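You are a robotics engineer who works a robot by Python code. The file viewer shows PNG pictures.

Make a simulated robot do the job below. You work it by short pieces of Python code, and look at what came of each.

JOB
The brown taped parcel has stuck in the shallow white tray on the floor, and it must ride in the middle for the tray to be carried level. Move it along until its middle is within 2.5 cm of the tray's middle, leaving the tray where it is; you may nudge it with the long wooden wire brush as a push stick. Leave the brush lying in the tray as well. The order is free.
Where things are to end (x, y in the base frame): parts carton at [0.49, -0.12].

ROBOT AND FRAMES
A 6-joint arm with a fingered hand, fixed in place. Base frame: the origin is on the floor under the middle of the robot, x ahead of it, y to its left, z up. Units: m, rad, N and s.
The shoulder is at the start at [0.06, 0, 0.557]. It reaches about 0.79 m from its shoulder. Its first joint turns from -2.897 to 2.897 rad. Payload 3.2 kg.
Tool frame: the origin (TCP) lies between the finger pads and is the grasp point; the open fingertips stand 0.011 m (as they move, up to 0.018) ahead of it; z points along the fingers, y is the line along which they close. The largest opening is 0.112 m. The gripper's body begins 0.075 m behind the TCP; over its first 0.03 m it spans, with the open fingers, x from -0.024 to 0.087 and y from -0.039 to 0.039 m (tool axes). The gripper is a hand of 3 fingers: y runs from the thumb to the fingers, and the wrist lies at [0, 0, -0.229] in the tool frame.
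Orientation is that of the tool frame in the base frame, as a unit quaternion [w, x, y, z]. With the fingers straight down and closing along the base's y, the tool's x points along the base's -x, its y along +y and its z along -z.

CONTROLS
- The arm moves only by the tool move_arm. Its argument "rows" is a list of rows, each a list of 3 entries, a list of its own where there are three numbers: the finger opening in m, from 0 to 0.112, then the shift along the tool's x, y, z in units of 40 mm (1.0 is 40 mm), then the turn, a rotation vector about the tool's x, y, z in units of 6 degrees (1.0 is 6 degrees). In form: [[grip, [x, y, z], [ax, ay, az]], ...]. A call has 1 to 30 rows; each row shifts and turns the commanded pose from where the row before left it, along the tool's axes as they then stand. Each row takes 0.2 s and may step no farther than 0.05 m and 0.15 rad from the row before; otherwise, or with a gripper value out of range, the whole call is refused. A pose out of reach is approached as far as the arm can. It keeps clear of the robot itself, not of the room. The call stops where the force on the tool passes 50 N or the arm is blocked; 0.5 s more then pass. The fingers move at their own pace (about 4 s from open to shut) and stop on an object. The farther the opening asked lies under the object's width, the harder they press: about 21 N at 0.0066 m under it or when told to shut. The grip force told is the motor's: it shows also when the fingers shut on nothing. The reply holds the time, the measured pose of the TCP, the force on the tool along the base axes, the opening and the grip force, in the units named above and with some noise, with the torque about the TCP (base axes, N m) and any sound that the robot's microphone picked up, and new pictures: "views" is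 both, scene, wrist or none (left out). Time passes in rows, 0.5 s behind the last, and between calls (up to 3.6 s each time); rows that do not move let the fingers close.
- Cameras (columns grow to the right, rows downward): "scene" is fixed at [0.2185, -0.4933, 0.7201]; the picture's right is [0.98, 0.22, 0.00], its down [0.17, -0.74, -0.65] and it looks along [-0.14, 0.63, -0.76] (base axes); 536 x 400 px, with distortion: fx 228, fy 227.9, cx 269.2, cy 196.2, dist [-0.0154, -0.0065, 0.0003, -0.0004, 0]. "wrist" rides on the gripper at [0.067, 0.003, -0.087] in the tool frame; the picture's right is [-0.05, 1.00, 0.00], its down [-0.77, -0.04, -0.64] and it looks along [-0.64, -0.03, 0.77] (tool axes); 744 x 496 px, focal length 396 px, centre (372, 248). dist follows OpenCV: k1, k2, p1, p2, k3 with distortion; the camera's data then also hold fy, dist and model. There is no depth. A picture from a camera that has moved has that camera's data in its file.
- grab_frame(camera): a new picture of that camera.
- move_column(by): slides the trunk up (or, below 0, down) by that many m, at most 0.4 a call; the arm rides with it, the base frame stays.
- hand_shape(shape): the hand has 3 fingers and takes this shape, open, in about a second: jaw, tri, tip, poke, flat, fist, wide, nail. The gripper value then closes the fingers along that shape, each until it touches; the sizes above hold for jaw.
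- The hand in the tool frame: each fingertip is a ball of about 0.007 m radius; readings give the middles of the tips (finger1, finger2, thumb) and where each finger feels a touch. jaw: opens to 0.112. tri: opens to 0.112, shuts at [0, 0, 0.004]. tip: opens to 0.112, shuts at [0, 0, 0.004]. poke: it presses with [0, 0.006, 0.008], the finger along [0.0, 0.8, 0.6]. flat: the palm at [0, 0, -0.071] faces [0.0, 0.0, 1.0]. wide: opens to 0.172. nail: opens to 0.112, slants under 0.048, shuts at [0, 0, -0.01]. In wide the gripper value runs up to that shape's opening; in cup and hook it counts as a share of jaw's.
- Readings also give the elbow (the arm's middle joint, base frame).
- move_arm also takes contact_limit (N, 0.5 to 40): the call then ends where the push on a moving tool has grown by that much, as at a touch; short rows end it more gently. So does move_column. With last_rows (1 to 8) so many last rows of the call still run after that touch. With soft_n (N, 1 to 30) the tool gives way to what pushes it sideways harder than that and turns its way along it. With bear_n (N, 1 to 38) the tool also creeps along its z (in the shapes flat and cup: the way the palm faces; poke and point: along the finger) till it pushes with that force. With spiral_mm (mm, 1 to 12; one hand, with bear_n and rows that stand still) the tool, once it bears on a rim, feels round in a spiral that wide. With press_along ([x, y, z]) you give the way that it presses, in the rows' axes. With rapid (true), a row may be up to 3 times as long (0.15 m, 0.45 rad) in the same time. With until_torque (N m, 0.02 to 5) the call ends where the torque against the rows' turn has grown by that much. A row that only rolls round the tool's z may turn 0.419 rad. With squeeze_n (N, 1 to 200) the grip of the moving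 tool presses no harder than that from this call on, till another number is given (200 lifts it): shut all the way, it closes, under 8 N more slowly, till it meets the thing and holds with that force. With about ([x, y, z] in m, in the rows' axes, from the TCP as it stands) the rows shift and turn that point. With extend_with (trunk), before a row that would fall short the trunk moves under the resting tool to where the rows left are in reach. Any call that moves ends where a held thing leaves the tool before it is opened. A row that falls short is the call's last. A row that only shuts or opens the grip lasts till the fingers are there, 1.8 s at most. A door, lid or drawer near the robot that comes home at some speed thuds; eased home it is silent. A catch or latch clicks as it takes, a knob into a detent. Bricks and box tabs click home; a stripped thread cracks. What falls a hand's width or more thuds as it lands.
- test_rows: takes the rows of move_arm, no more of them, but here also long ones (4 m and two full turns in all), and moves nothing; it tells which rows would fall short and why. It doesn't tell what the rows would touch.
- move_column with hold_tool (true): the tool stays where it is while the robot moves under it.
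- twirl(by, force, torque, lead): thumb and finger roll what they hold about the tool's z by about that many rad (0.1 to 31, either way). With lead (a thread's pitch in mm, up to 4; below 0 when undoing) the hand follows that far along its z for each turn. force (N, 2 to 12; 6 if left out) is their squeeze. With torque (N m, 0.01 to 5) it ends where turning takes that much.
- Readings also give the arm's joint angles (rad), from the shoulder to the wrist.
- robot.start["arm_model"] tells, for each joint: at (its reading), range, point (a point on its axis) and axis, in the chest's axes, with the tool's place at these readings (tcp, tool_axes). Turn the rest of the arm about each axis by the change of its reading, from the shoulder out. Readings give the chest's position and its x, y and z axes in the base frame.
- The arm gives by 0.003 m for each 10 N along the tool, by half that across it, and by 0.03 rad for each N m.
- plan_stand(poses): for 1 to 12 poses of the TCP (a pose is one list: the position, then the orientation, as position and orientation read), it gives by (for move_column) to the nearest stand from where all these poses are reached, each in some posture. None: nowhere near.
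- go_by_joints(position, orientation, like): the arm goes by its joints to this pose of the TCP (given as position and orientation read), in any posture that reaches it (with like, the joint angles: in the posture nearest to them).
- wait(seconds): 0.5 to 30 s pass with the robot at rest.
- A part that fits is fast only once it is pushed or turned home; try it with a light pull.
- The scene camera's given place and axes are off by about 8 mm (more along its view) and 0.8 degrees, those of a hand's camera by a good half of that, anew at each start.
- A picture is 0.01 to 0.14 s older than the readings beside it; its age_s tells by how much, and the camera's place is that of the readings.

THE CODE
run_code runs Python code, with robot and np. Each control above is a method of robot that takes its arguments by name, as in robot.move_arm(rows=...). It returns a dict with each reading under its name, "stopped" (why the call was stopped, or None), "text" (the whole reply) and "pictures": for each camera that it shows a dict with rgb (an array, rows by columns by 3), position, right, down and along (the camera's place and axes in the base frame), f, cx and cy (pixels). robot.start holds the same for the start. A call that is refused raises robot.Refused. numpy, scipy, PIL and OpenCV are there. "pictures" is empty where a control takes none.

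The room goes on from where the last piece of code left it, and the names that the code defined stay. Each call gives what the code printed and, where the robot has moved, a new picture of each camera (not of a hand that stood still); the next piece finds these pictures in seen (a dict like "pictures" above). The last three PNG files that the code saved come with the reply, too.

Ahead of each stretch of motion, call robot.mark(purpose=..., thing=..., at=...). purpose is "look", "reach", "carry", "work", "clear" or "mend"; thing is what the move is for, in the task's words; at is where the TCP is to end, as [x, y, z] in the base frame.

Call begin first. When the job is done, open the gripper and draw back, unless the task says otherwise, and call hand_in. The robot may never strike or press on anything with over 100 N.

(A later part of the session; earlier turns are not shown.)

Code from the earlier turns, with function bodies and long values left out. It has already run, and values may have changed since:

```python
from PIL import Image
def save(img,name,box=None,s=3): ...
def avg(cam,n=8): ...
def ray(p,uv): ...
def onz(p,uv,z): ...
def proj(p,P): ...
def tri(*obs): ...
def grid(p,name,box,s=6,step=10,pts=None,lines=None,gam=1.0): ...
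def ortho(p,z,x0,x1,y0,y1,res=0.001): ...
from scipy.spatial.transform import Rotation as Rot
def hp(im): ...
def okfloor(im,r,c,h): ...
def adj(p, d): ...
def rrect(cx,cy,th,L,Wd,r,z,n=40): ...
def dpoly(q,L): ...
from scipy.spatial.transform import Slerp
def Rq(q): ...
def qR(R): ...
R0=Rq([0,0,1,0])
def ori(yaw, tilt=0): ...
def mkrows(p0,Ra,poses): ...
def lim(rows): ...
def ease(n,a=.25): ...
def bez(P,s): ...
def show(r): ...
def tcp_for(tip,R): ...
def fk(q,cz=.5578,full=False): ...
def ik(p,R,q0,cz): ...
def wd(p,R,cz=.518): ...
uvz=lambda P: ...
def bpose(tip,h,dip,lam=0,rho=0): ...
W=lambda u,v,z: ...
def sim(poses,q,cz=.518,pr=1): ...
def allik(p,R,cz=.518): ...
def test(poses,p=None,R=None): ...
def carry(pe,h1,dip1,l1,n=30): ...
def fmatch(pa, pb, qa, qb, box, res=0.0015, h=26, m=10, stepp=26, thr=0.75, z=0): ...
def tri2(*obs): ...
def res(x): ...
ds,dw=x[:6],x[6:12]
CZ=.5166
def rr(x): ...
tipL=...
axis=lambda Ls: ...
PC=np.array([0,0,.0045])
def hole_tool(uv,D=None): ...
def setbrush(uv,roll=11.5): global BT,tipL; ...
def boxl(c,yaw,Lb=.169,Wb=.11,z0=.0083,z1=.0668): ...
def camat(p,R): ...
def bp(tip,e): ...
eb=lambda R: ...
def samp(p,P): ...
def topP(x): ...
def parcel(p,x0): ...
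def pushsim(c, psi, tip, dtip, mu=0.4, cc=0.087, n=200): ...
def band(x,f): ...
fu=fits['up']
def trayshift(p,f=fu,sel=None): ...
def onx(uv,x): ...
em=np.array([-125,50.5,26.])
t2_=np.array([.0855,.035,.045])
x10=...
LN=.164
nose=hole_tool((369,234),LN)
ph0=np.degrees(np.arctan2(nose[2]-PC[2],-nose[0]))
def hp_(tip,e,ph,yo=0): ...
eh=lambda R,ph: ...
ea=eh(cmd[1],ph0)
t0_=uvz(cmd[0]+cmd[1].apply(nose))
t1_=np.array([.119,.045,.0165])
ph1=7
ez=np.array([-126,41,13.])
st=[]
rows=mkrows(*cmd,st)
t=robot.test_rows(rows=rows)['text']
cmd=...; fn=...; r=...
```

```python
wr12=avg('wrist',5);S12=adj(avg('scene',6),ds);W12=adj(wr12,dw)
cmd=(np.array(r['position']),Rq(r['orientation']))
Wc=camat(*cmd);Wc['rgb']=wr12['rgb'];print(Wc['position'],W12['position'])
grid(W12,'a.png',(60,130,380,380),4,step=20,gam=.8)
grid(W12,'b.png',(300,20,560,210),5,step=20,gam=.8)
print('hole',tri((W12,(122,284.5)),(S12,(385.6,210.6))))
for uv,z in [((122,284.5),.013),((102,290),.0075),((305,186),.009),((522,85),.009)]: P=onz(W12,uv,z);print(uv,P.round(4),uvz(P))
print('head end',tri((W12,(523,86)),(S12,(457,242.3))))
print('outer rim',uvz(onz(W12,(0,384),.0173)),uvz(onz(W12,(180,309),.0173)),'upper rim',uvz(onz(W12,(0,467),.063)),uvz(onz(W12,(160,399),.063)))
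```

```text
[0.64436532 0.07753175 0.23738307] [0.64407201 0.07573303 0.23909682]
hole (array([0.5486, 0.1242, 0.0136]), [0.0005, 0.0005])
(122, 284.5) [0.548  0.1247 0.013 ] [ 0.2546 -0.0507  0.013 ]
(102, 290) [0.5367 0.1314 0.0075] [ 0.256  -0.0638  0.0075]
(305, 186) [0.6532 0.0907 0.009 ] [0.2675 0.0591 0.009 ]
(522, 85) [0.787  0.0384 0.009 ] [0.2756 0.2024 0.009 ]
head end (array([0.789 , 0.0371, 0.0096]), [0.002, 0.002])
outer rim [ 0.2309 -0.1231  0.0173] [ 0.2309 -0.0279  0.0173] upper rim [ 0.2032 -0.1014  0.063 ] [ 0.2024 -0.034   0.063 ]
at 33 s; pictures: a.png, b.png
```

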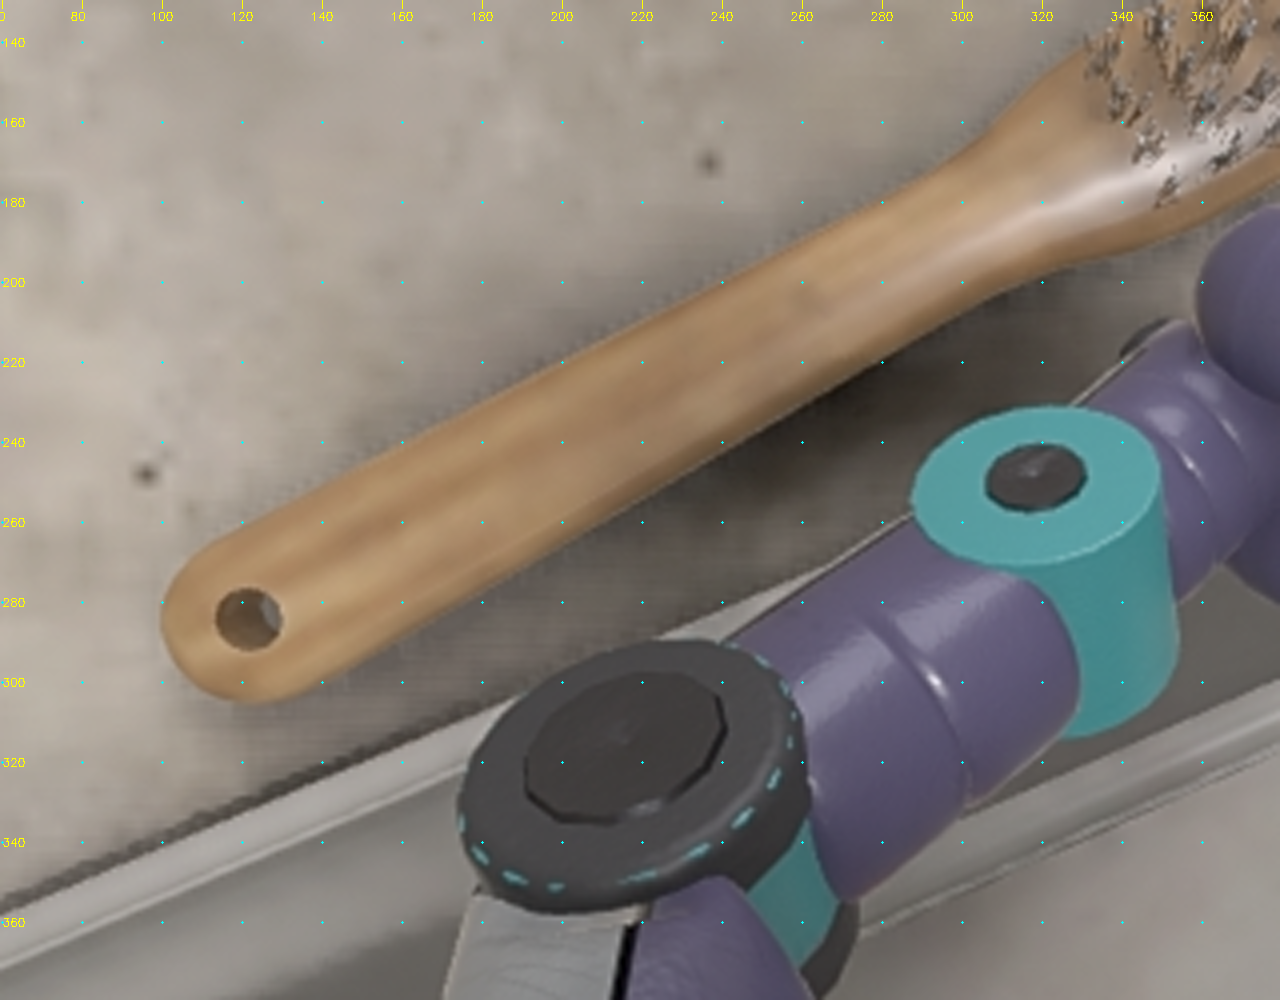

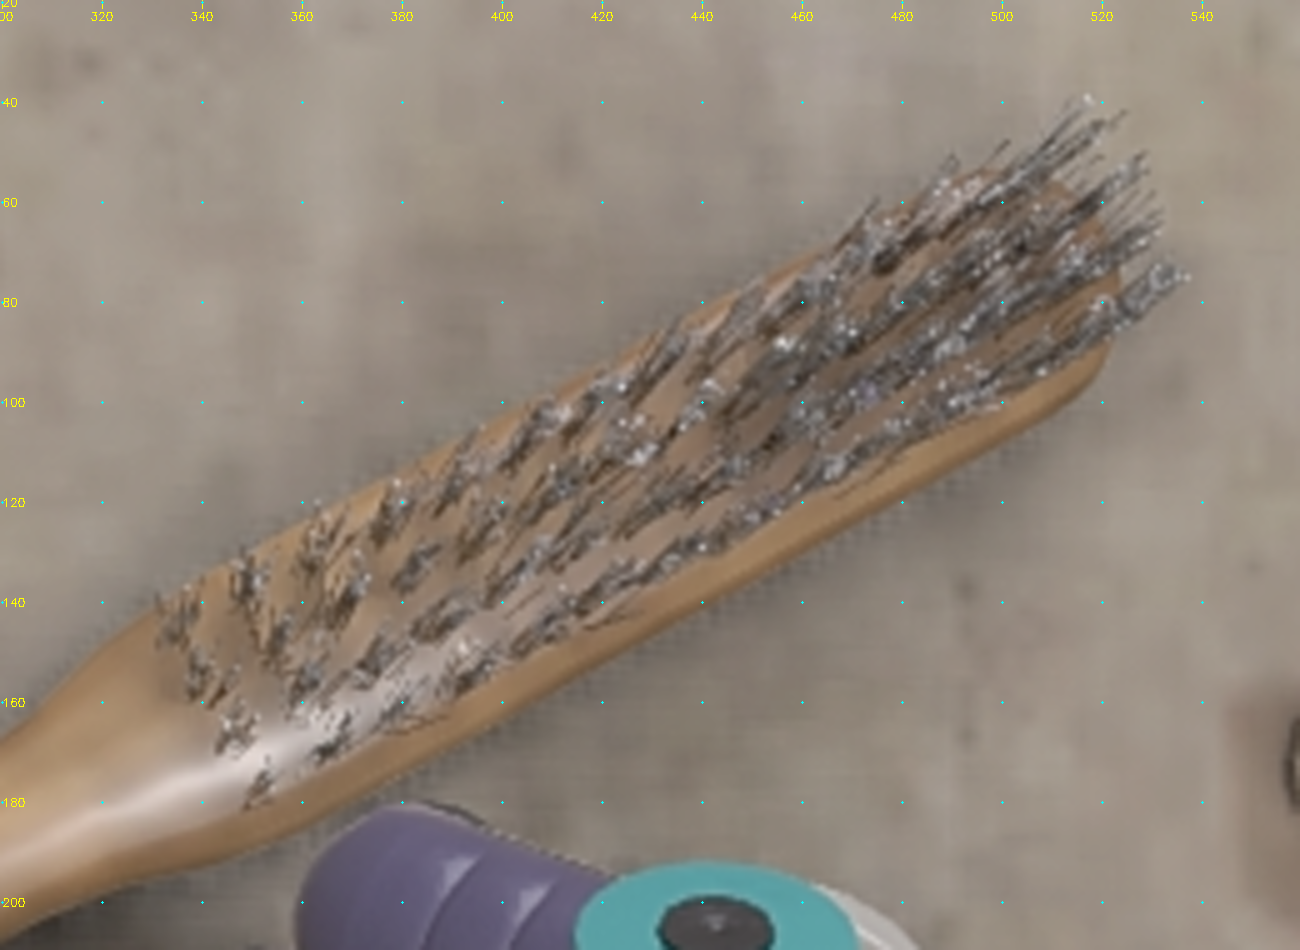

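```python
grid(S12,'a.png',(230,110,340,280),6,step=10,gam=.7,lines=[proj(S12,[[x_,y_,z_] for y_ in np.linspace(-.15,.3,10)]) for x_,z_ in ((.2,0.0),(.25,0.0),(.25,.2))])
print([onz(S12,uv,.01).round(3) for uv in [(301,238),(293,255),(270,264),(200,251)]])
for z in (.15,.2,.25):print(z,[onz(S12,uv,z).round(3) for uv in [(313.5,158),(305,210),(303,139),(265,236),(146,195)]])
A1=onz(W12,(150,269.5),.008);A2=onz(W12,(290,193),.009);A3=onz(W12,(121,284.5),.007);print(A1,A2,A3)
hd2=np.degrees(np.arctan2(*(A2-A3)[[1,0]]));b2=np.array([np.cos(np.radians(hd2)),np.sin(np.radians(hd2)),0]);n2=np.array([-b2[1],b2[0],0]);E2=A3-b2*.012;print(hd2,E2)
Rd=Rot.from_rotvec(b2*np.radians(4))*ori(hd2,-20);print(Rd.apply([0,0,1]),Rd.apply([0,-1,0]))
Pd=E2+b2*.046+n2*.0085;Pd[2]=.0125;Gd=Pd-Rd.apply(PC);print(Gd,wd(Gd,Rd,CZ),'thumb',uvz(Gd+Rd.apply([0,-.0275,.0035])))
PGd=Gd+[0,0,.03]+n2*.004
sl=Slerp([0,1],Rot.concatenate([cmd[1],Rd]))
ap=[(bez([cmd[0],cmd[0]+[-.05,.055,0.],PGd+[0,0,.05]+n2*.01,PGd],s),sl(min(1,s2)),.04) for s,s2 in zip(ease(22,.2),np.r_[ease(19,.15),1,1,1])]
rows=mkrows(*cmd,ap);print(lim(rows));q=sim(ap,np.array(r['joint angles']),CZ,2)
hand=np.array([[0,-.0275,.004],[0,-.035,-.015],[0,-.047,-.04],[.01,.027,.004],[-.01,.027,.004],[.01,.04,-.04],[-.01,.04,-.04],[.075,0,-.085]])
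def clr(p,R,f):
    Q=p+R.apply(hand);P=rrect(*f,200);return round(float(np.linalg.norm(Q[:,None]-P[None],axis=2).min()-.012),3)
print([clr(p,R,fn) for p,R,_ in ap])
sh=np.array([-.197,.088,0]);sim([(Gd+sh*s,Rd) for s in np.linspace(0,1,9)],q,CZ,1)
print(robot.test_rows(rows=rows)['text'])
```

```text
[array([ 0.241, -0.071,  0.01 ]), array([ 0.223, -0.142,  0.01 ]), array([ 0.155, -0.19 ,  0.01 ]), array([-0.089, -0.199,  0.01 ])]
0.15 [array([0.236, 0.207, 0.15 ]), array([ 0.235, -0.051,  0.15 ]), array([0.181, 0.32 , 0.15 ]), array([ 0.134, -0.171,  0.15 ]), array([-0.288, -0.11 ,  0.15 ])]
0.2 [array([0.235, 0.146, 0.2  ]), array([ 0.234, -0.09 ,  0.2  ]), array([0.184, 0.249, 0.2  ]), array([ 0.141, -0.199,  0.2  ]), array([-0.244, -0.144,  0.2  ])]
0.25 [array([0.233, 0.085, 0.25 ]), array([ 0.232, -0.129,  0.25 ]), array([0.187, 0.178, 0.25 ]), array([ 0.149, -0.228,  0.25 ]), array([-0.201, -0.177,  0.25 ])]
[0.56169748 0.12059907 0.008     ] [0.64453172 0.09406991 0.009     ] [0.54516088 0.12637704 0.007     ]
-18.0102129242418 [0.53374887 0.13008727 0.007     ]
[ 0.34552871 -0.04341021 -0.93740358] [-0.30843335 -0.94868483 -0.06975647]
[0.57856814 0.12414355 0.01671832] 0.5407737933284223 thumb [ 0.2399 -0.0184  0.0115]
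(22, np.float64(0.0108), np.float64(0.128))
0 [0.651 0.06  0.127] [ 0.02  1.49  1.03  1.23  0.38 -0.64] 0.0 dq 0.02
2 [0.643 0.069 0.127] [-0.    1.48  1.04  1.11  0.38 -0.68] 0.0 dq 0.08
4 [0.63  0.083 0.125] [-0.04  1.45  1.08  0.96  0.35 -0.74] 0.0 dq 0.07
6 [0.617 0.097 0.121] [-0.09  1.44  1.1   0.77  0.33 -0.76] 0.0 dq 0.1
8 [0.607 0.109 0.114] [-0.13  1.44  1.1   0.54  0.31 -0.73] 0.0 dq 0.12
10 [0.598 0.118 0.106] [-0.18  1.45  1.09  0.27  0.3  -0.67] 0.0 dq 0.14
12 [0.591 0.124 0.095] [-0.22  1.48  1.07 -0.01  0.3  -0.6 ] 0.0 dq 0.14
14 [0.586 0.128 0.083] [-0.26  1.52  1.04 -0.29  0.31 -0.55] 0.0 dq 0.14
16 [0.583 0.13  0.069] [-0.3   1.56  1.01 -0.54  0.32 -0.52] 0.0 dq 0.12
18 [0.581 0.129 0.055] [-0.31  1.61  0.97 -0.63  0.32 -0.51] 0.0 dq 0.02
20 [0.58  0.128 0.048] [-0.3   1.63  0.94 -0.63  0.33 -0.52] 0.0 dq 0.01
21 [0.58  0.128 0.047] [-0.3   1.64  0.94 -0.63  0.33 -0.52] 0.0 dq 0.0
[0.054, 0.056, 0.06, 0.061, 0.06, 0.059, 0.057, 0.055, 0.053, 0.05, 0.048, 0.045, 0.042, 0.039, 0.036, 0.033, 0.03, 0.028, 0.024, 0.02, 0.017, 0.016]
0 [0.579 0.124 0.017] [-0.3   1.76  0.78 -0.58  0.36 -0.59] 0.0 dq 0.16
1 [0.554 0.135 0.017] [-0.34  1.69  0.97 -0.85  0.25 -0.22] 0.0 dq 0.37
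2 [0.529 0.146 0.017] [-0.38  1.64  1.12 -1.27  0.21  0.27] 0.0 dq 0.48
3 [0.505 0.157 0.017] [-0.43  1.61  1.24 -1.7   0.21  0.75] 0.0 dq 0.48
4 [0.48  0.168 0.017] [-0.48  1.58  1.34 -2.    0.25  1.09] 0.0 dq 0.35
5 [0.455 0.179 0.017] [-0.54  1.57  1.43 -2.19  0.29  1.32] 0.0 dq 0.23
6 [0.431 0.19  0.017] [-0.6   1.55  1.5  -2.3   0.34  1.48] 0.0 dq 0.16
7 [0.406 0.201 0.017] [-0.67  1.54  1.56 -2.36  0.38  1.59] 0.0 dq 0.11
8 [0.382 0.212 0.017] [-0.74  1.54  1.61 -2.39  0.42  1.68] 0.0 dq 0.09
every row is in reach
fingertips at the last pose, as now bent (base frame): [[0.572, 0.133, 0.042], [0.59, 0.127, 0.048], [0.579, 0.125, 0.045]]
at 33 s; pictures: scene, wrist, a.png
```

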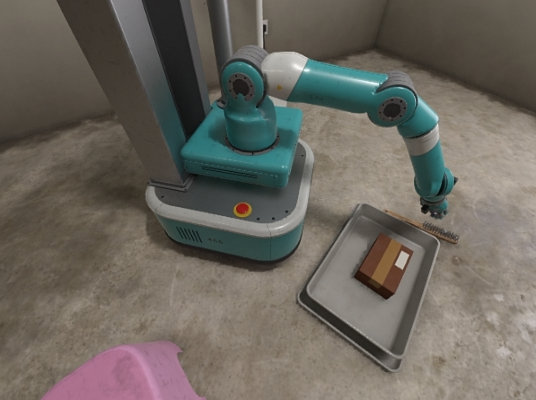

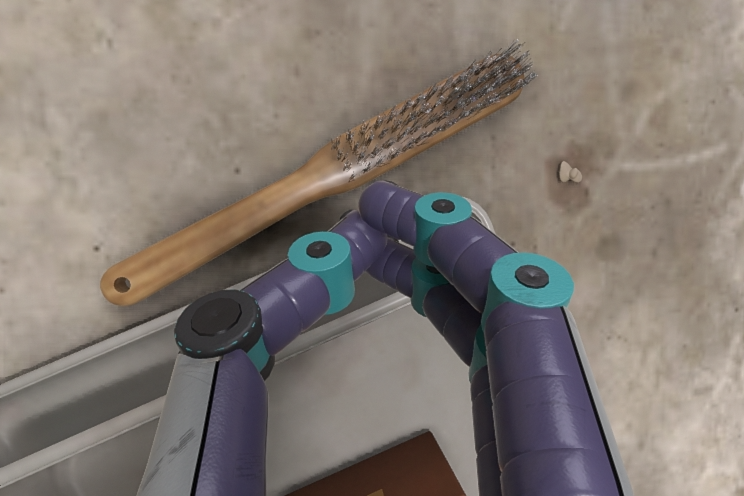

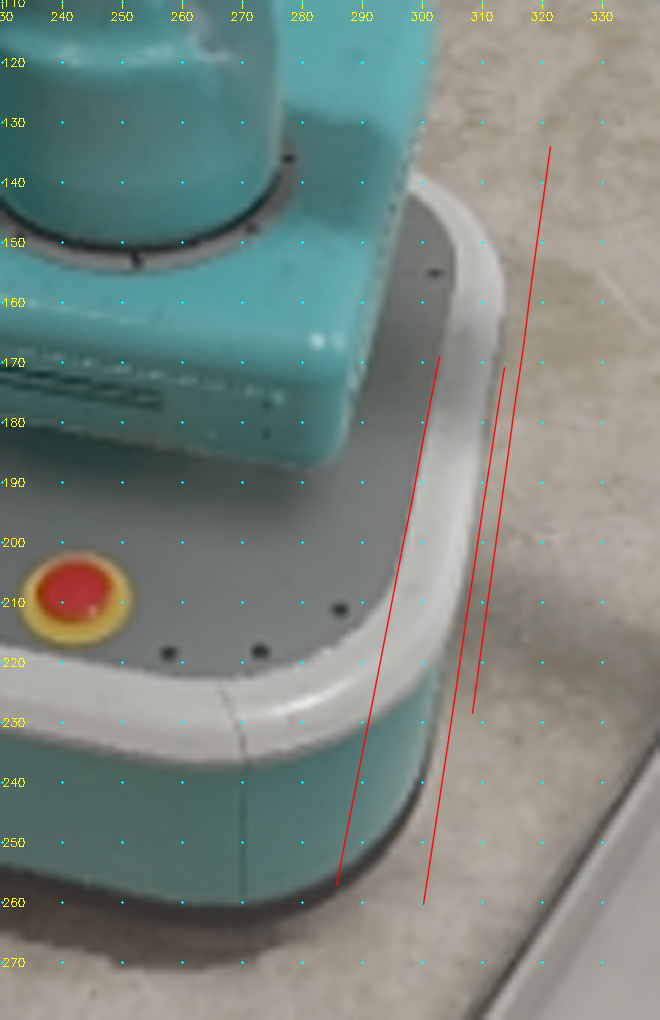

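```python
Rd=ori(hd2,-21)
Pd=E2+b2*.042+n2*.0105;Pd[2]=.0145;Gd=Pd-Rd.apply(PC);print(Gd,wd(Gd,Rd,CZ),'thumb',uvz(Gd+Rd.apply([0,-.0275,.0035])))
PGd=Gd+[0,0,.025]+n2*.004
sl=Slerp([0,1],Rot.concatenate([cmd[1],Rd]))
ap=[(bez([cmd[0],cmd[0]+[-.05,.055,0.],PGd+[0,0,.05]+n2*.01,PGd],s),sl(min(1,s2)),.04) for s,s2 in zip(ease(20,.2),np.r_[ease(18,.15),1,1])]
rows=mkrows(*cmd,ap);print(lim(rows),[clr(p,R,fn) for p,R,_ in ap])
t=robot.test_rows(rows=rows)['text'];print(t)
if t.startswith('every'):
    robot.mark(purpose="mend",thing="long wooden wire brush",at=[float(v) for v in Gd])
    r=robot.move_arm(rows=rows);show(r);cmd=(PGd,Rd);print(cmd[0],qR(cmd[1]))
    wr13=avg('wrist',4);W13=adj(wr13,dw);Wc=camat(*cmd);Wc['rgb']=wr13['rgb'];print(Wc['position'],W13['position'])
    grid(Wc,'a.png',(150,20,560,420),3,step=20,gam=.7,lines=[proj(Wc,[E2+b2*l for l in np.linspace(0,.268,20)]),proj(Wc,[W(.231,v,.0173) for v in np.linspace(-.08,.12,20)])])
```

```text
[0.57540375 0.12758557 0.01870111] 0.5435043956157919 thumb [ 0.2414 -0.0226  0.0154]
(20, np.float64(0.0117), np.float64(0.137)) [0.054, 0.057, 0.06, 0.061, 0.06, 0.058, 0.056, 0.054, 0.051, 0.049, 0.046, 0.043, 0.039, 0.036, 0.033, 0.031, 0.027, 0.023, 0.021, 0.02]
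every row is in reach
fingertips at the last pose, as now bent (base frame): [[0.569, 0.137, 0.038], [0.587, 0.131, 0.044], [0.576, 0.128, 0.042]]
stopped None
clock 37.2
position [0.5761, 0.1317, 0.0458]
orientation [0.179, 0.153, 0.972, -0.027]
force [-0.1, 0.3, -1.0]
ft_torque [-0.04, -0.01, 0.01]
width 0.0393
finger_force 0.1
fingertips [[0.0097, 0.0268, 0.0056], [-0.0106, 0.0262, 0.0048], [0.0003, -0.0276, 0.0041]]
joint angles [-0.342, 1.663, 0.0, 0.883, -0.75, 0.428, -0.449]
joints allow a turn about the tool's z of [3.491, -2.618]
[0.57664049 0.13138957 0.04370111] [0.17998936229992793, 0.1539015081322725, 0.9711356954840106, -0.028523958530758158]
[0.48528438 0.16245595 0.10018582] [0.48565193 0.16095302 0.1025524 ]
at 37 s; pictures: scene, wrist, a.png
```

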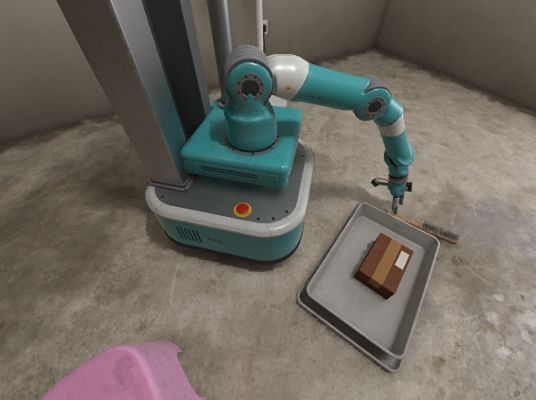

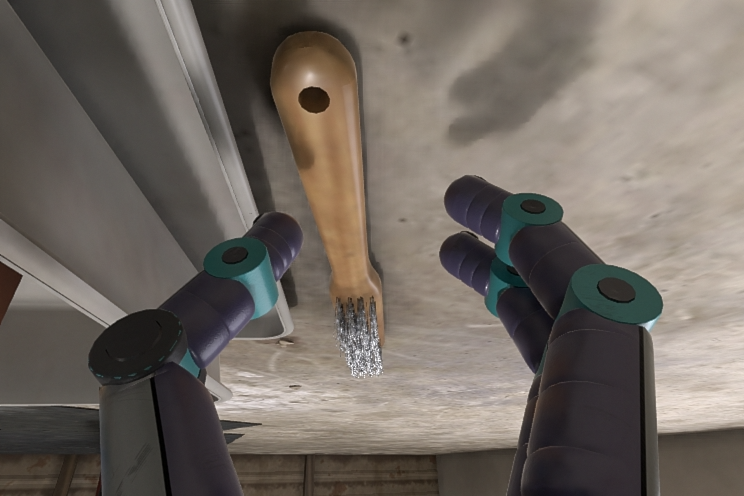

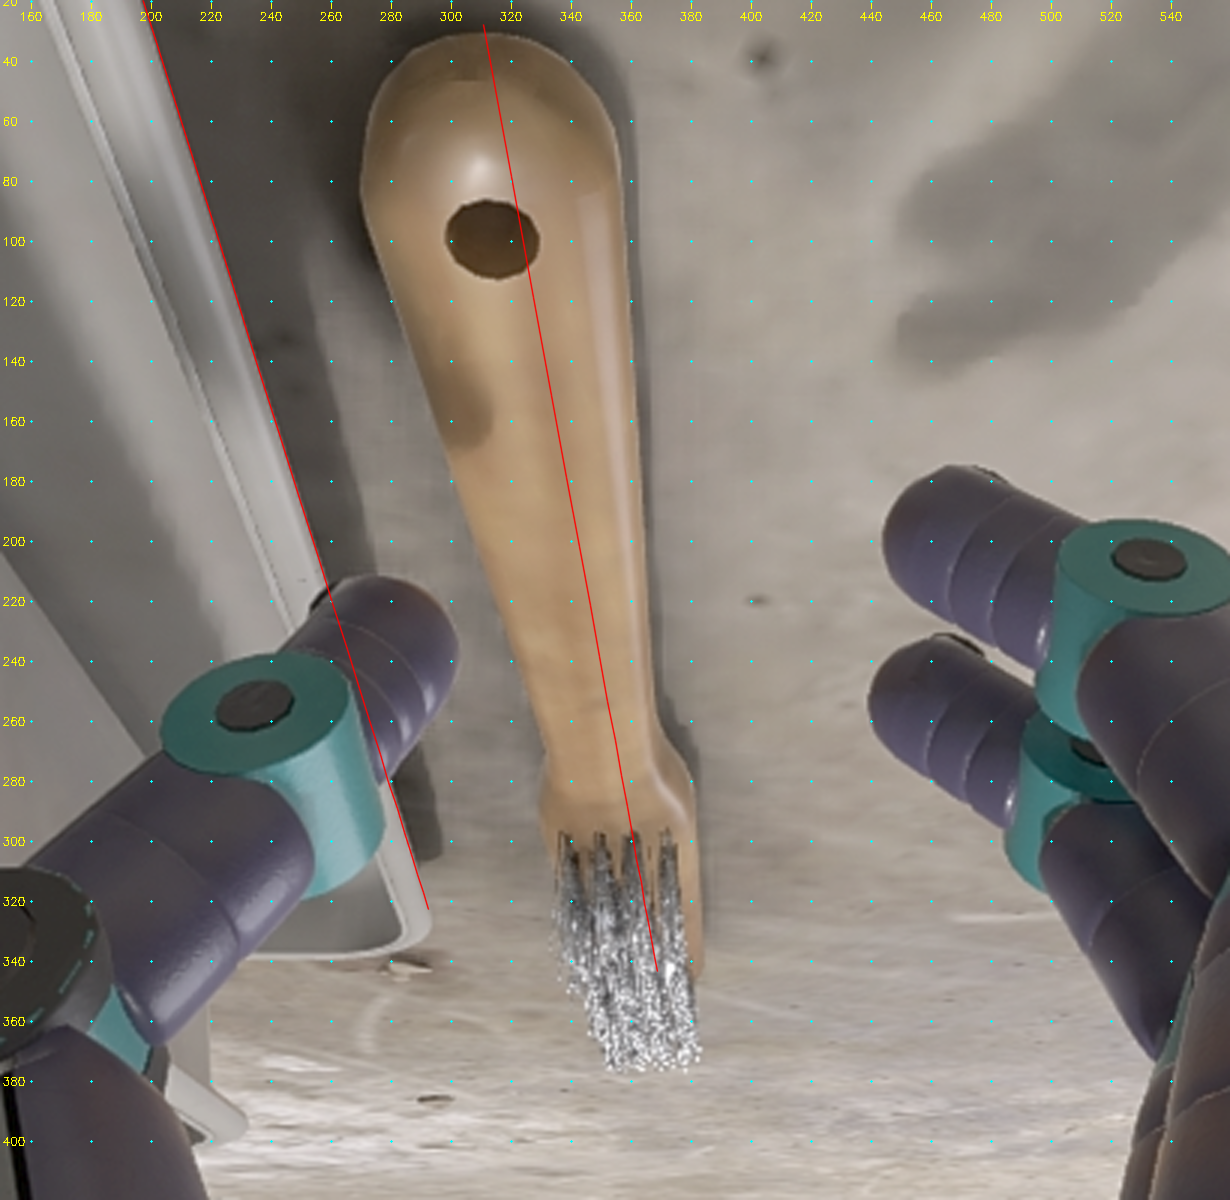

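```python
a_=[onz(W12,uv,0) for uv in [(96,248),(237,170),(570,172)]];print(np.round(a_,4),np.linalg.norm(a_[0]-a_[1]))
for nm,c in (('cmd',Wc),('meas',W13)):
    b_=[onz(c,uv,0) for uv in [(404,39),(402,220)]];print(nm,np.round(b_,4),np.linalg.norm(b_[0]-b_[1]),c['position'][2]*np.linalg.norm(a_[0]-a_[1])/np.linalg.norm(b_[0]-b_[1]),c['position'][2])
    print(tri((c,(314,99.5)),(W12,(121.7,284.3))))
    print('near side',uvz(onz(c,(294,150),.009)),'rim',uvz(onz(c,(240,153),.0173)))
print(fk(np.array(r['joint angles']),CZ)[0])
```

```text
[[ 0.5492  0.1508  0.    ]
 [ 0.6336  0.1252  0.    ]
 [ 0.7778 -0.0251  0.    ]] 0.0882216198770551
cmd [[0.5491 0.1492 0.    ]
 [0.6324 0.1236 0.    ]] 0.08714926736300897 0.1014185824360757 0.10018581804115888
(array([0.5481, 0.1243, 0.0138]), [0.0005, 0.0005])
near side [ 0.2457 -0.026   0.009 ] rim [ 0.2313 -0.0328  0.0173]
meas [[0.5506 0.1478 0.    ]
 [0.6353 0.1218 0.    ]] 0.08860887915606325 0.10210420387087246 0.1025524024012309
(array([0.5487, 0.1235, 0.0157]), [0.001, 0.001])
near side [ 0.2444 -0.0232  0.009 ] rim [ 0.2295 -0.0298  0.0173]
[0.57657338 0.13139307 0.04479396]
at 37 s; pictures: none, as the robot has not moved
```

```python
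rel=[(.0035,.022),(.002,.017),(.0008,.012),(0,.007),(0,.003),(.001,.0003),(.0045,0),(.0068,-.001),(.005,-.0045)]
ps=[(Gd+n2*a+[0,0,b],Rd,.04) for a,b in rel]
robot.mark(purpose="mend",thing="long wooden wire brush",at=[float(v) for v in ps[-1][0]])
r=robot.move_arm(rows=mkrows(*cmd,ps),contact_limit=6,views='wrist');show(r);print(ps[-1][0])
Image.fromarray(r['pictures']['wrist']['rgb']).save('a.png')
if r['stopped'] is None:
    cmd=ps[-1][:2]
    r=robot.move_arm(rows=[[0,[0,0,0],[0,0,0]]],squeeze_n=12);show(r)
else: cmd=(np.array(r['position']),Rq(r['orientation']))
```

```text
stopped None
clock 39.4
position [0.5762, 0.132, 0.0173]
orientation [0.178, 0.154, 0.971, -0.026]
force [-0.4, 0.0, 3.2]
ft_torque [0.11, -0.02, 0.01]
width 0.0394
finger_force 0.1
fingertips [[0.0097, 0.0268, 0.0056], [-0.0106, 0.0262, 0.0048], [0.0003, -0.0276, 0.0041]]
joint angles [-0.344, 1.803, 0.0, 0.682, -0.682, 0.483, -0.548]
touch [[0.0138, 0.027, 0.0119], None, None]
joints allow a turn about the tool's z of [3.491, -2.443]
[0.57694968 0.13234057 0.01420111]
stopped None
clock 41.9
position [0.5767, 0.1318, 0.0175]
orientation [0.18, 0.154, 0.971, -0.027]
force [0.8, 0.4, 3.5]
ft_torque [0.02, 0.0, -0.03]
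width 0.0177
finger_force 11.6
fingertips [[0.0096, 0.0163, 0.0053], [-0.01, 0.012, 0.0042], [-0.0004, -0.015, 0.0029]]
joint angles [-0.344, 1.803, 0.0, 0.682, -0.684, 0.483, -0.546]
mean force [0.32, 1.67, 3.66]
touch [[0.0104, 0.0128, 0.0067], [-0.0084, 0.0092, 0.0078], [0.0014, -0.0106, 0.0051]]
joints allow a turn about the tool's z of [3.491, -2.443]
at 42 s; pictures: scene, wrist, a.png
```

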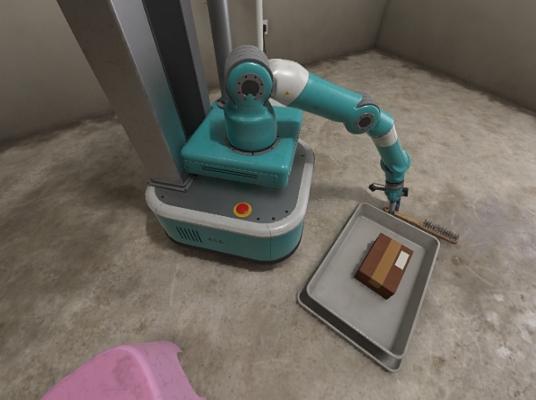

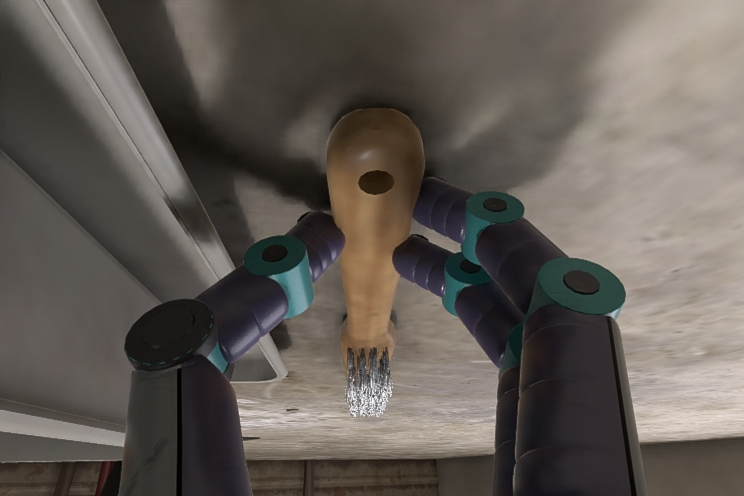

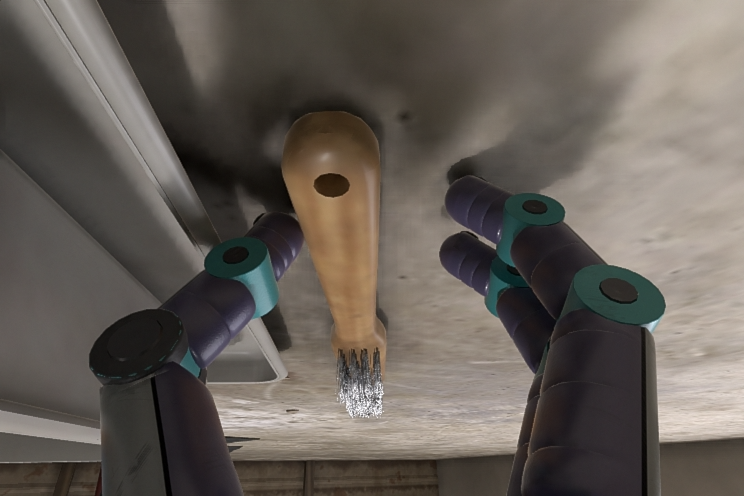

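```python
sh=np.array([-.21,.093,0])
ps=[(cmd[0]+sh*s+[0,0,.003],Rd,0) for s in np.r_[0,ease(18,.25)]]
rows=mkrows(*cmd,ps);print(lim(rows));q=sim(ps,np.array(r['joint angles']),CZ,2)
t=robot.test_rows(rows=rows)['text'];print(t)
if t.startswith('every'):
    robot.mark(purpose="mend",thing="long wooden wire brush",at=[float(v) for v in ps[-1][0]])
    r=robot.move_arm(rows=rows);show(r);print(ps[-1][0])
    cmd=ps[-1][:2] if r['stopped'] is None else (np.array(r['position']),Rq(r['orientation']))
    S14=adj(avg('scene',6),ds);wr14=avg('wrist',3);W14=adj(wr14,dw)
    grid(S14,'a.png',(300,140,420,230),9,step=10)
```

```text
(19, np.float64(0.0169), np.float64(0.0))
0 [0.577 0.132 0.017] [-0.34  1.8   0.69 -0.69  0.49 -0.54] 0.0 dq 0.01
2 [0.57  0.135 0.017] [-0.36  1.77  0.76 -0.74  0.45 -0.46] 0.0 dq 0.06
4 [0.549 0.145 0.017] [-0.39  1.71  0.92 -0.91  0.37 -0.2 ] 0.0 dq 0.15
6 [0.518 0.158 0.017] [-0.45  1.65  1.1  -1.22  0.32  0.2 ] 0.0 dq 0.2
8 [0.487 0.172 0.017] [-0.51  1.61  1.24 -1.52  0.31  0.58] 0.0 dq 0.18
10 [0.456 0.186 0.017] [-0.59  1.58  1.35 -1.75  0.33  0.88] 0.0 dq 0.14
12 [0.425 0.199 0.017] [-0.66  1.56  1.44 -1.9   0.36  1.1 ] 0.0 dq 0.1
14 [0.394 0.213 0.017] [-0.75  1.55  1.51 -1.98  0.39  1.27] 0.0 dq 0.08
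16 [0.374 0.222 0.017] [-0.81  1.55  1.55 -2.01  0.4   1.35] 0.0 dq 0.03
18 [0.367 0.225 0.017] [-0.83  1.54  1.56 -2.01  0.41  1.38] 0.0 dq 0.01
every row is in reach
fingertips at the last pose, as now bent (base frame): [[0.365, 0.242, 0.01], [0.381, 0.233, 0.018], [0.363, 0.21, 0.015]]
stopped None
clock 46.1
position [0.3677, 0.224, 0.0204]
orientation [0.18, 0.154, 0.971, -0.028]
force [2.5, -0.6, 5.7]
ft_torque [-0.09, -0.01, 0.01]
width 0.0149
finger_force 11.8
fingertips [[0.0103, 0.0134, 0.0037], [-0.0097, 0.0096, 0.0033], [-0.0003, -0.0116, 0.0022]]
joint angles [-0.827, 1.534, 0.0, 1.576, -2.032, 0.41, 1.389]
touch [[0.0095, 0.0088, 0.0053], [-0.0066, 0.008, 0.0105], [0.0018, -0.0123, 0.0077]]
joints allow a turn about the tool's z of [1.571, -4.363]
[0.36694968 0.22534057 0.01720111]
at 46 s; pictures: scene, wrist, a.png
```

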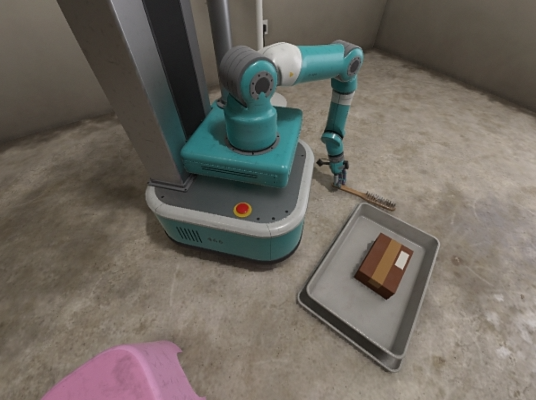

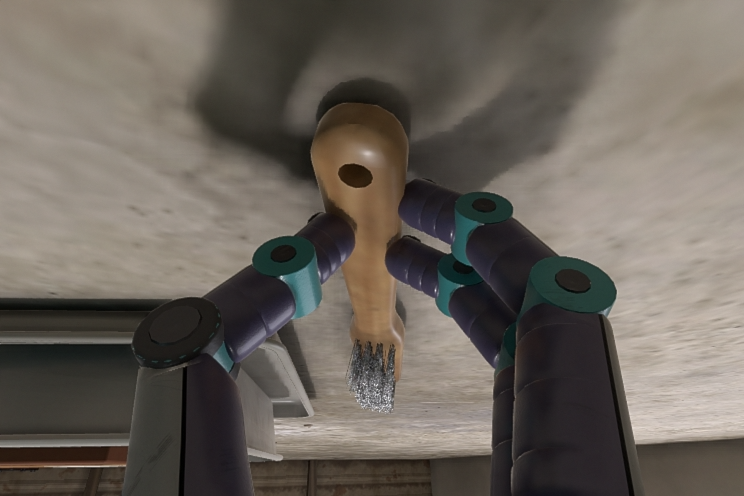

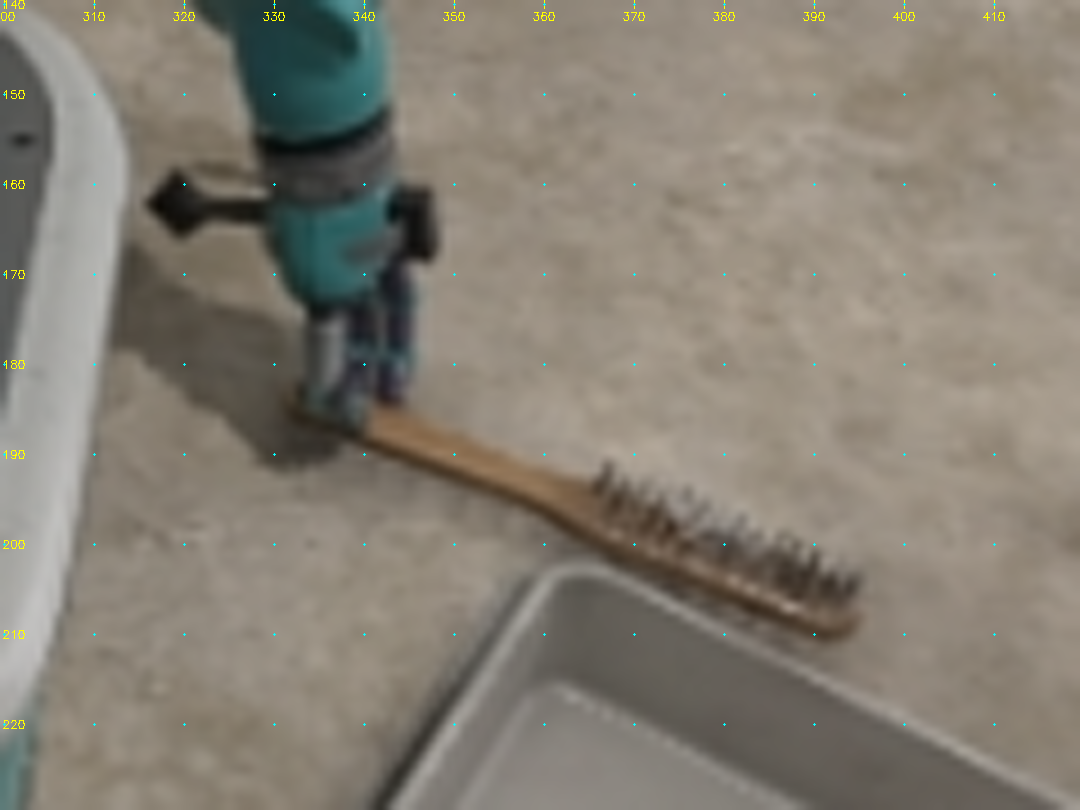

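```python
hA=onz(W14,(355,175),.0138);hB=onz(S14,(394.8,208.6),.009);print(hA,hB,np.linalg.norm(hB-hA),onz(W14,(377,335),.009))
hd3=np.degrees(np.arctan2(*(hB-hA)[[1,0]]));b3=np.array([np.cos(np.radians(hd3)),np.sin(np.radians(hd3)),0]);print(hd3)
R3=ori(hd3);G3=hA+b3*.153;G3[2]=.0128;PG3=G3+[0,0,.035];print(G3,uvz(G3),wd(G3,R3,CZ))
sl=Slerp([0,1],Rot.concatenate([cmd[1],R3]))
ps=[(cmd[0],Rd,.055),(cmd[0]+[0,0,.001],Rd,.055)]
ps=[(cmd[0]+[0,0,.0005],Rd,.03),(cmd[0]+[0,0,.001],Rd,.04)]
ps+=[(bez([cmd[0]+[0,0,.001],cmd[0]+[0,0,.05],PG3-b3*.02+[0,0,.025],PG3],s),sl(min(1,s)),.055) for s in ease(12,.3)]
rows=mkrows(*cmd,ps);print(lim(rows),[clr(p,R,fn) for p,R,_ in ps]);q=sim(ps,np.array(r['joint angles']),CZ,1)
print(robot.test_rows(rows=rows)['text'])
```

```text
[0.3459766  0.22614502 0.0138    ] [0.58818994 0.14646249 0.009     ] 0.25502872143264554 [0.48289885 0.18226331 0.009     ]
-18.209995915850268
[0.49131398 0.17833242 0.0128    ] [ 0.2797 -0.1246  0.0128] 0.5416172472490134
(14, np.float64(0.022), np.float64(0.043)) [0.123, 0.123, 0.123, 0.121, 0.114, 0.102, 0.087, 0.07, 0.055, 0.044, 0.037, 0.034, 0.032, 0.031]
0 [0.367 0.225 0.018] [-0.83  1.54  1.56 -2.01  0.41  1.38] 0.0 dq 0.02
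1 [0.367 0.225 0.018] [-0.83  1.54  1.57 -2.01  0.41  1.38] 0.0 dq 0.0
2 [0.367 0.225 0.021] [-0.83  1.53  1.57 -2.01  0.4   1.37] 0.0 dq 0.01
3 [0.368 0.225 0.027] [-0.81  1.51  1.59 -2.    0.38  1.36] 0.0 dq 0.03
4 [0.373 0.223 0.037] [-0.78  1.47  1.61 -1.95  0.33  1.3 ] 0.0 dq 0.06
5 [0.385 0.218 0.048] [-0.73  1.43  1.61 -1.8   0.27  1.12] 0.0 dq 0.17
6 [0.402 0.212 0.056] [-0.66  1.41  1.58 -1.48  0.22  0.76] 0.0 dq 0.36
7 [0.422 0.204 0.061] [-0.59  1.4   1.51 -0.97  0.21  0.18] 0.0 dq 0.58
8 [0.442 0.196 0.062] [-0.53  1.42  1.42 -0.53  0.27 -0.35] 0.0 dq 0.53
9 [0.462 0.189 0.061] [-0.47  1.45  1.3  -0.31  0.38 -0.67] 0.0 dq 0.33
10 [0.478 0.183 0.057] [-0.43  1.51  1.16 -0.22  0.51 -0.87] 0.0 dq 0.2
11 [0.486 0.18  0.052] [-0.41  1.55  1.05 -0.19  0.6  -0.97] 0.0 dq 0.11
12 [0.49  0.179 0.049] [-0.4   1.58  0.99 -0.18  0.66 -1.02] 0.0 dq 0.07
13 [0.491 0.178 0.048] [-0.39  1.59  0.97 -0.17  0.68 -1.03] 0.0 dq 0.02
every row is in reach
fingertips at the last pose, as now bent (base frame): [[0.486, 0.193, 0.045], [0.504, 0.184, 0.046], [0.487, 0.166, 0.047]]
at 46 s; pictures: scene, wrist
```

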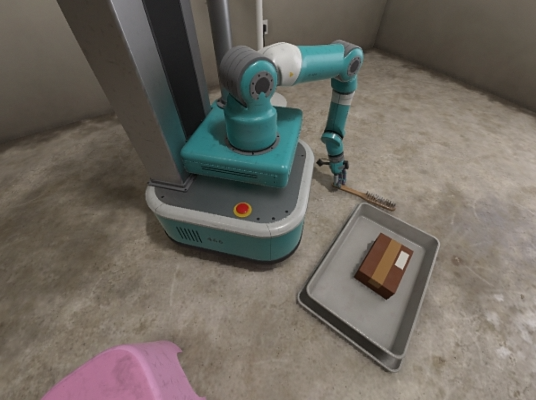

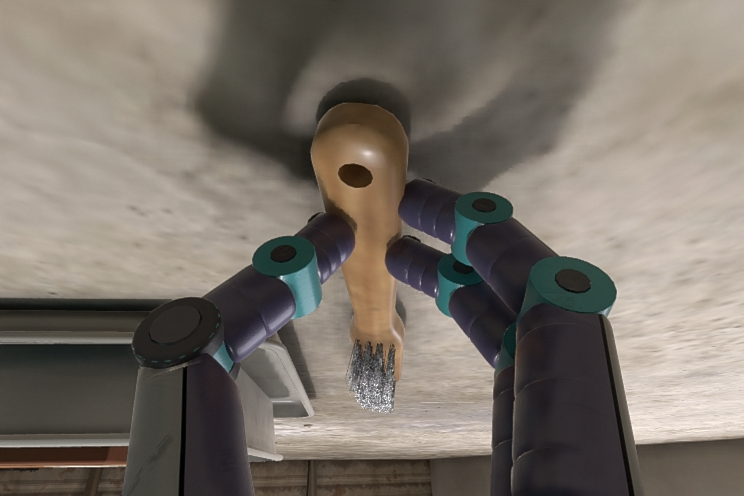

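```python
c0=cmd[0]+[0,0,.002]
ps=[(cmd[0]+[0,0,.001],Rd,.055),(c0,Rd,.055)]
ps+=[(bez([c0,c0+[0,0,.05],PG3-b3*.02+[0,0,.025],PG3],s),sl(min(1,s)),.055) for s in ease(15,.2)]
rows=mkrows(*cmd,ps)
robot.mark(purpose="mend",thing="long wooden wire brush",at=[float(v) for v in G3])
r=robot.move_arm(rows=rows);show(r);print(PG3)
cmd=ps[-1][:2] if r['stopped'] is None else (np.array(r['position']),Rq(r['orientation']))
S15=adj(avg('scene',6),ds);wr15=avg('wrist',3);W15=adj(wr15,dw);Wc=camat(*cmd);Wc['rgb']=wr15['rgb'];print(Wc['position'],W15['position'],fk(np.array(r['joint angles']),CZ)[0])
n3=np.array([-b3[1],b3[0],0]);ax=np.array([[*(hA+b3*l)[:2],.009] for l in np.linspace(.08,.256,12)])
grid(Wc,'a.png',(200,0,560,360),3,step=20,gam=.7,lines=[proj(Wc,ax+n3*k) for k in (-.015,.015)],pts=proj(Wc,[[*(G3+n3*k)[:2],.009] for k in (-.015,.015)]))
```

```text
stopped None
clock 51.3
position [0.4907, 0.1774, 0.0516]
orientation [0.001, 0.158, 0.987, 0.0]
force [1.2, -0.3, -0.4]
ft_torque [0.01, 0.04, -0.02]
width 0.0551
finger_force 0.0
fingertips [[0.0102, 0.0343, 0.0032], [-0.0099, 0.0334, 0.0047], [0.0, -0.0352, 0.0038]]
joint angles [-0.391, 1.583, 0.0, 0.988, -0.169, 0.66, -1.031]
joints allow a turn about the tool's z of [4.014, -1.92]
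[0.49131398 0.17833242 0.0478    ]
[0.42538282 0.20138876 0.13511018] [0.42469074 0.20038383 0.13790609] [0.49013819 0.17747563 0.04896125]
at 51 s; pictures: scene, wrist, a.png
```

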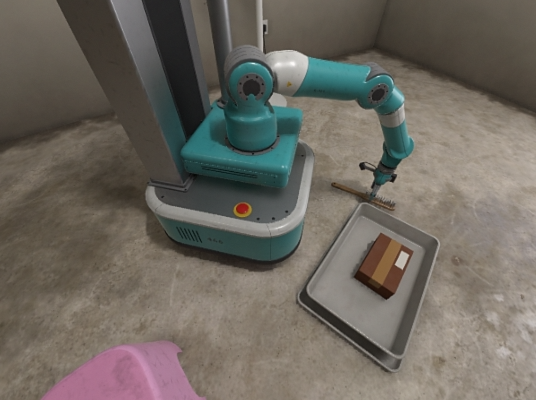

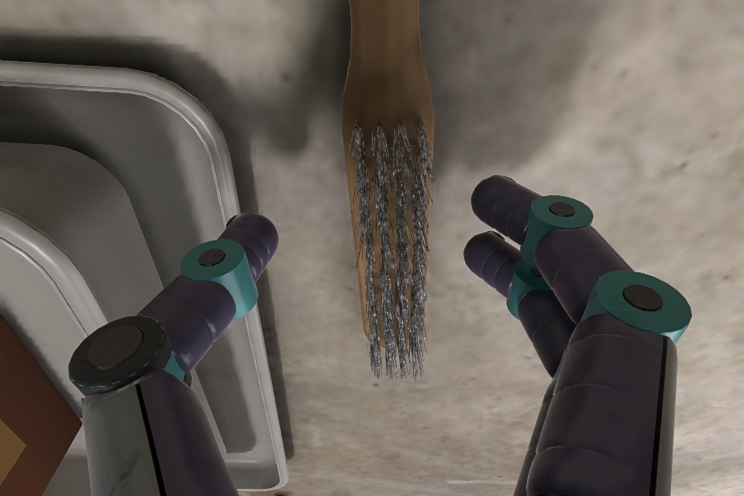

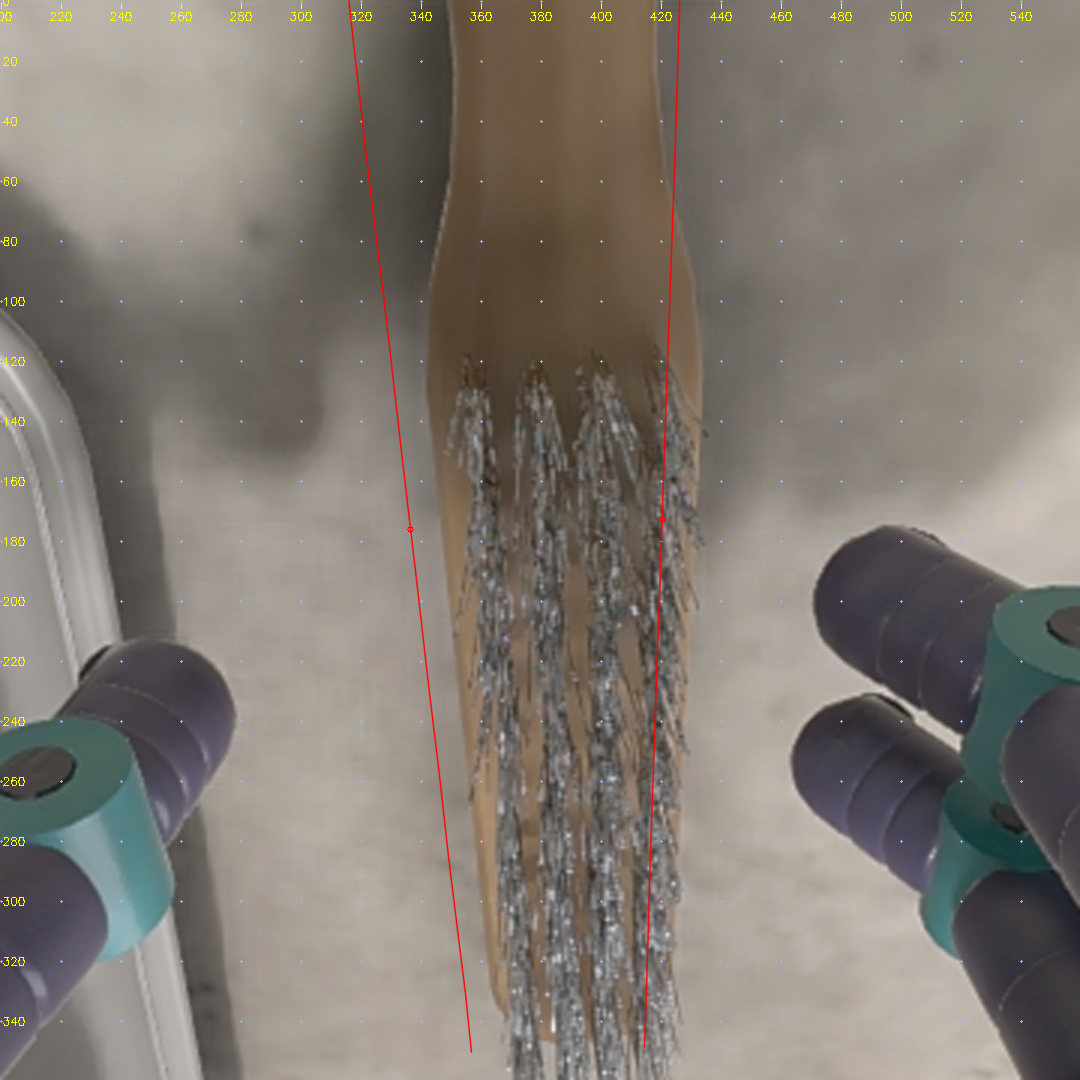

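```python
G3b=G3+n3*.0036-b3*.002;G3b[2]=.0107
robot.mark(purpose="reach",thing="long wooden wire brush",at=[float(v) for v in G3b])
ps=[(bez([PG3,G3b+[0,0,.02],G3b],s),R3,.055-.011*s) for s in ease(8,.3)]
r=robot.move_arm(rows=mkrows(*cmd,ps),contact_limit=6,views='wrist');show(r);print(G3b)
Image.fromarray(r['pictures']['wrist']['rgb']).save('a.png')
if r['stopped'] is None:
    cmd=ps[-1][:2]
    r=robot.move_arm(rows=[[0,[0,0,0],[0,0,0]]],squeeze_n=200);show(r)
else: cmd=(np.array(r['position']),Rq(r['orientation']))
```

```text
stopped None
clock 53.7
position [0.4902, 0.1818, 0.0115]
orientation [0.002, 0.158, 0.987, 0.0]
force [-1.0, 0.4, 2.8]
ft_torque [0.06, 0.0, 0.0]
width 0.0448
finger_force 0.1
fingertips [[0.01, 0.0294, 0.0039], [-0.0102, 0.0284, 0.0041], [-0.0003, -0.03, 0.0033]]
joint angles [-0.4, 1.752, 0.0, 0.756, -0.188, 0.733, -1.044]
touch [[0.01, 0.0292, 0.0121], [-0.0091, 0.029, 0.0117], None]
joints allow a turn about the tool's z of [4.014, -1.92]
[0.49053915 0.18237712 0.0107    ]
stopped None
clock 55.3
position [0.4906, 0.182, 0.0112]
orientation [0.002, 0.158, 0.987, 0.001]
force [0.8, 2.0, 1.6]
ft_torque [0.06, 0.0, 0.0]
width 0.0274
finger_force 20.6
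fingertips [[0.0102, 0.0201, 0.0039], [-0.0103, 0.0206, 0.0044], [0.0001, -0.0187, 0.0015]]
joint angles [-0.4, 1.752, 0.0, 0.756, -0.188, 0.731, -1.044]
mean force [0.0, 1.18, 2.65]
touch [[0.0096, 0.0167, 0.0043], [-0.0103, 0.0174, 0.0049], [0.0005, -0.0133, 0.0029]]
joints allow a turn about the tool's z of [4.014, -1.92]
at 55 s; pictures: scene, wrist, a.png
```

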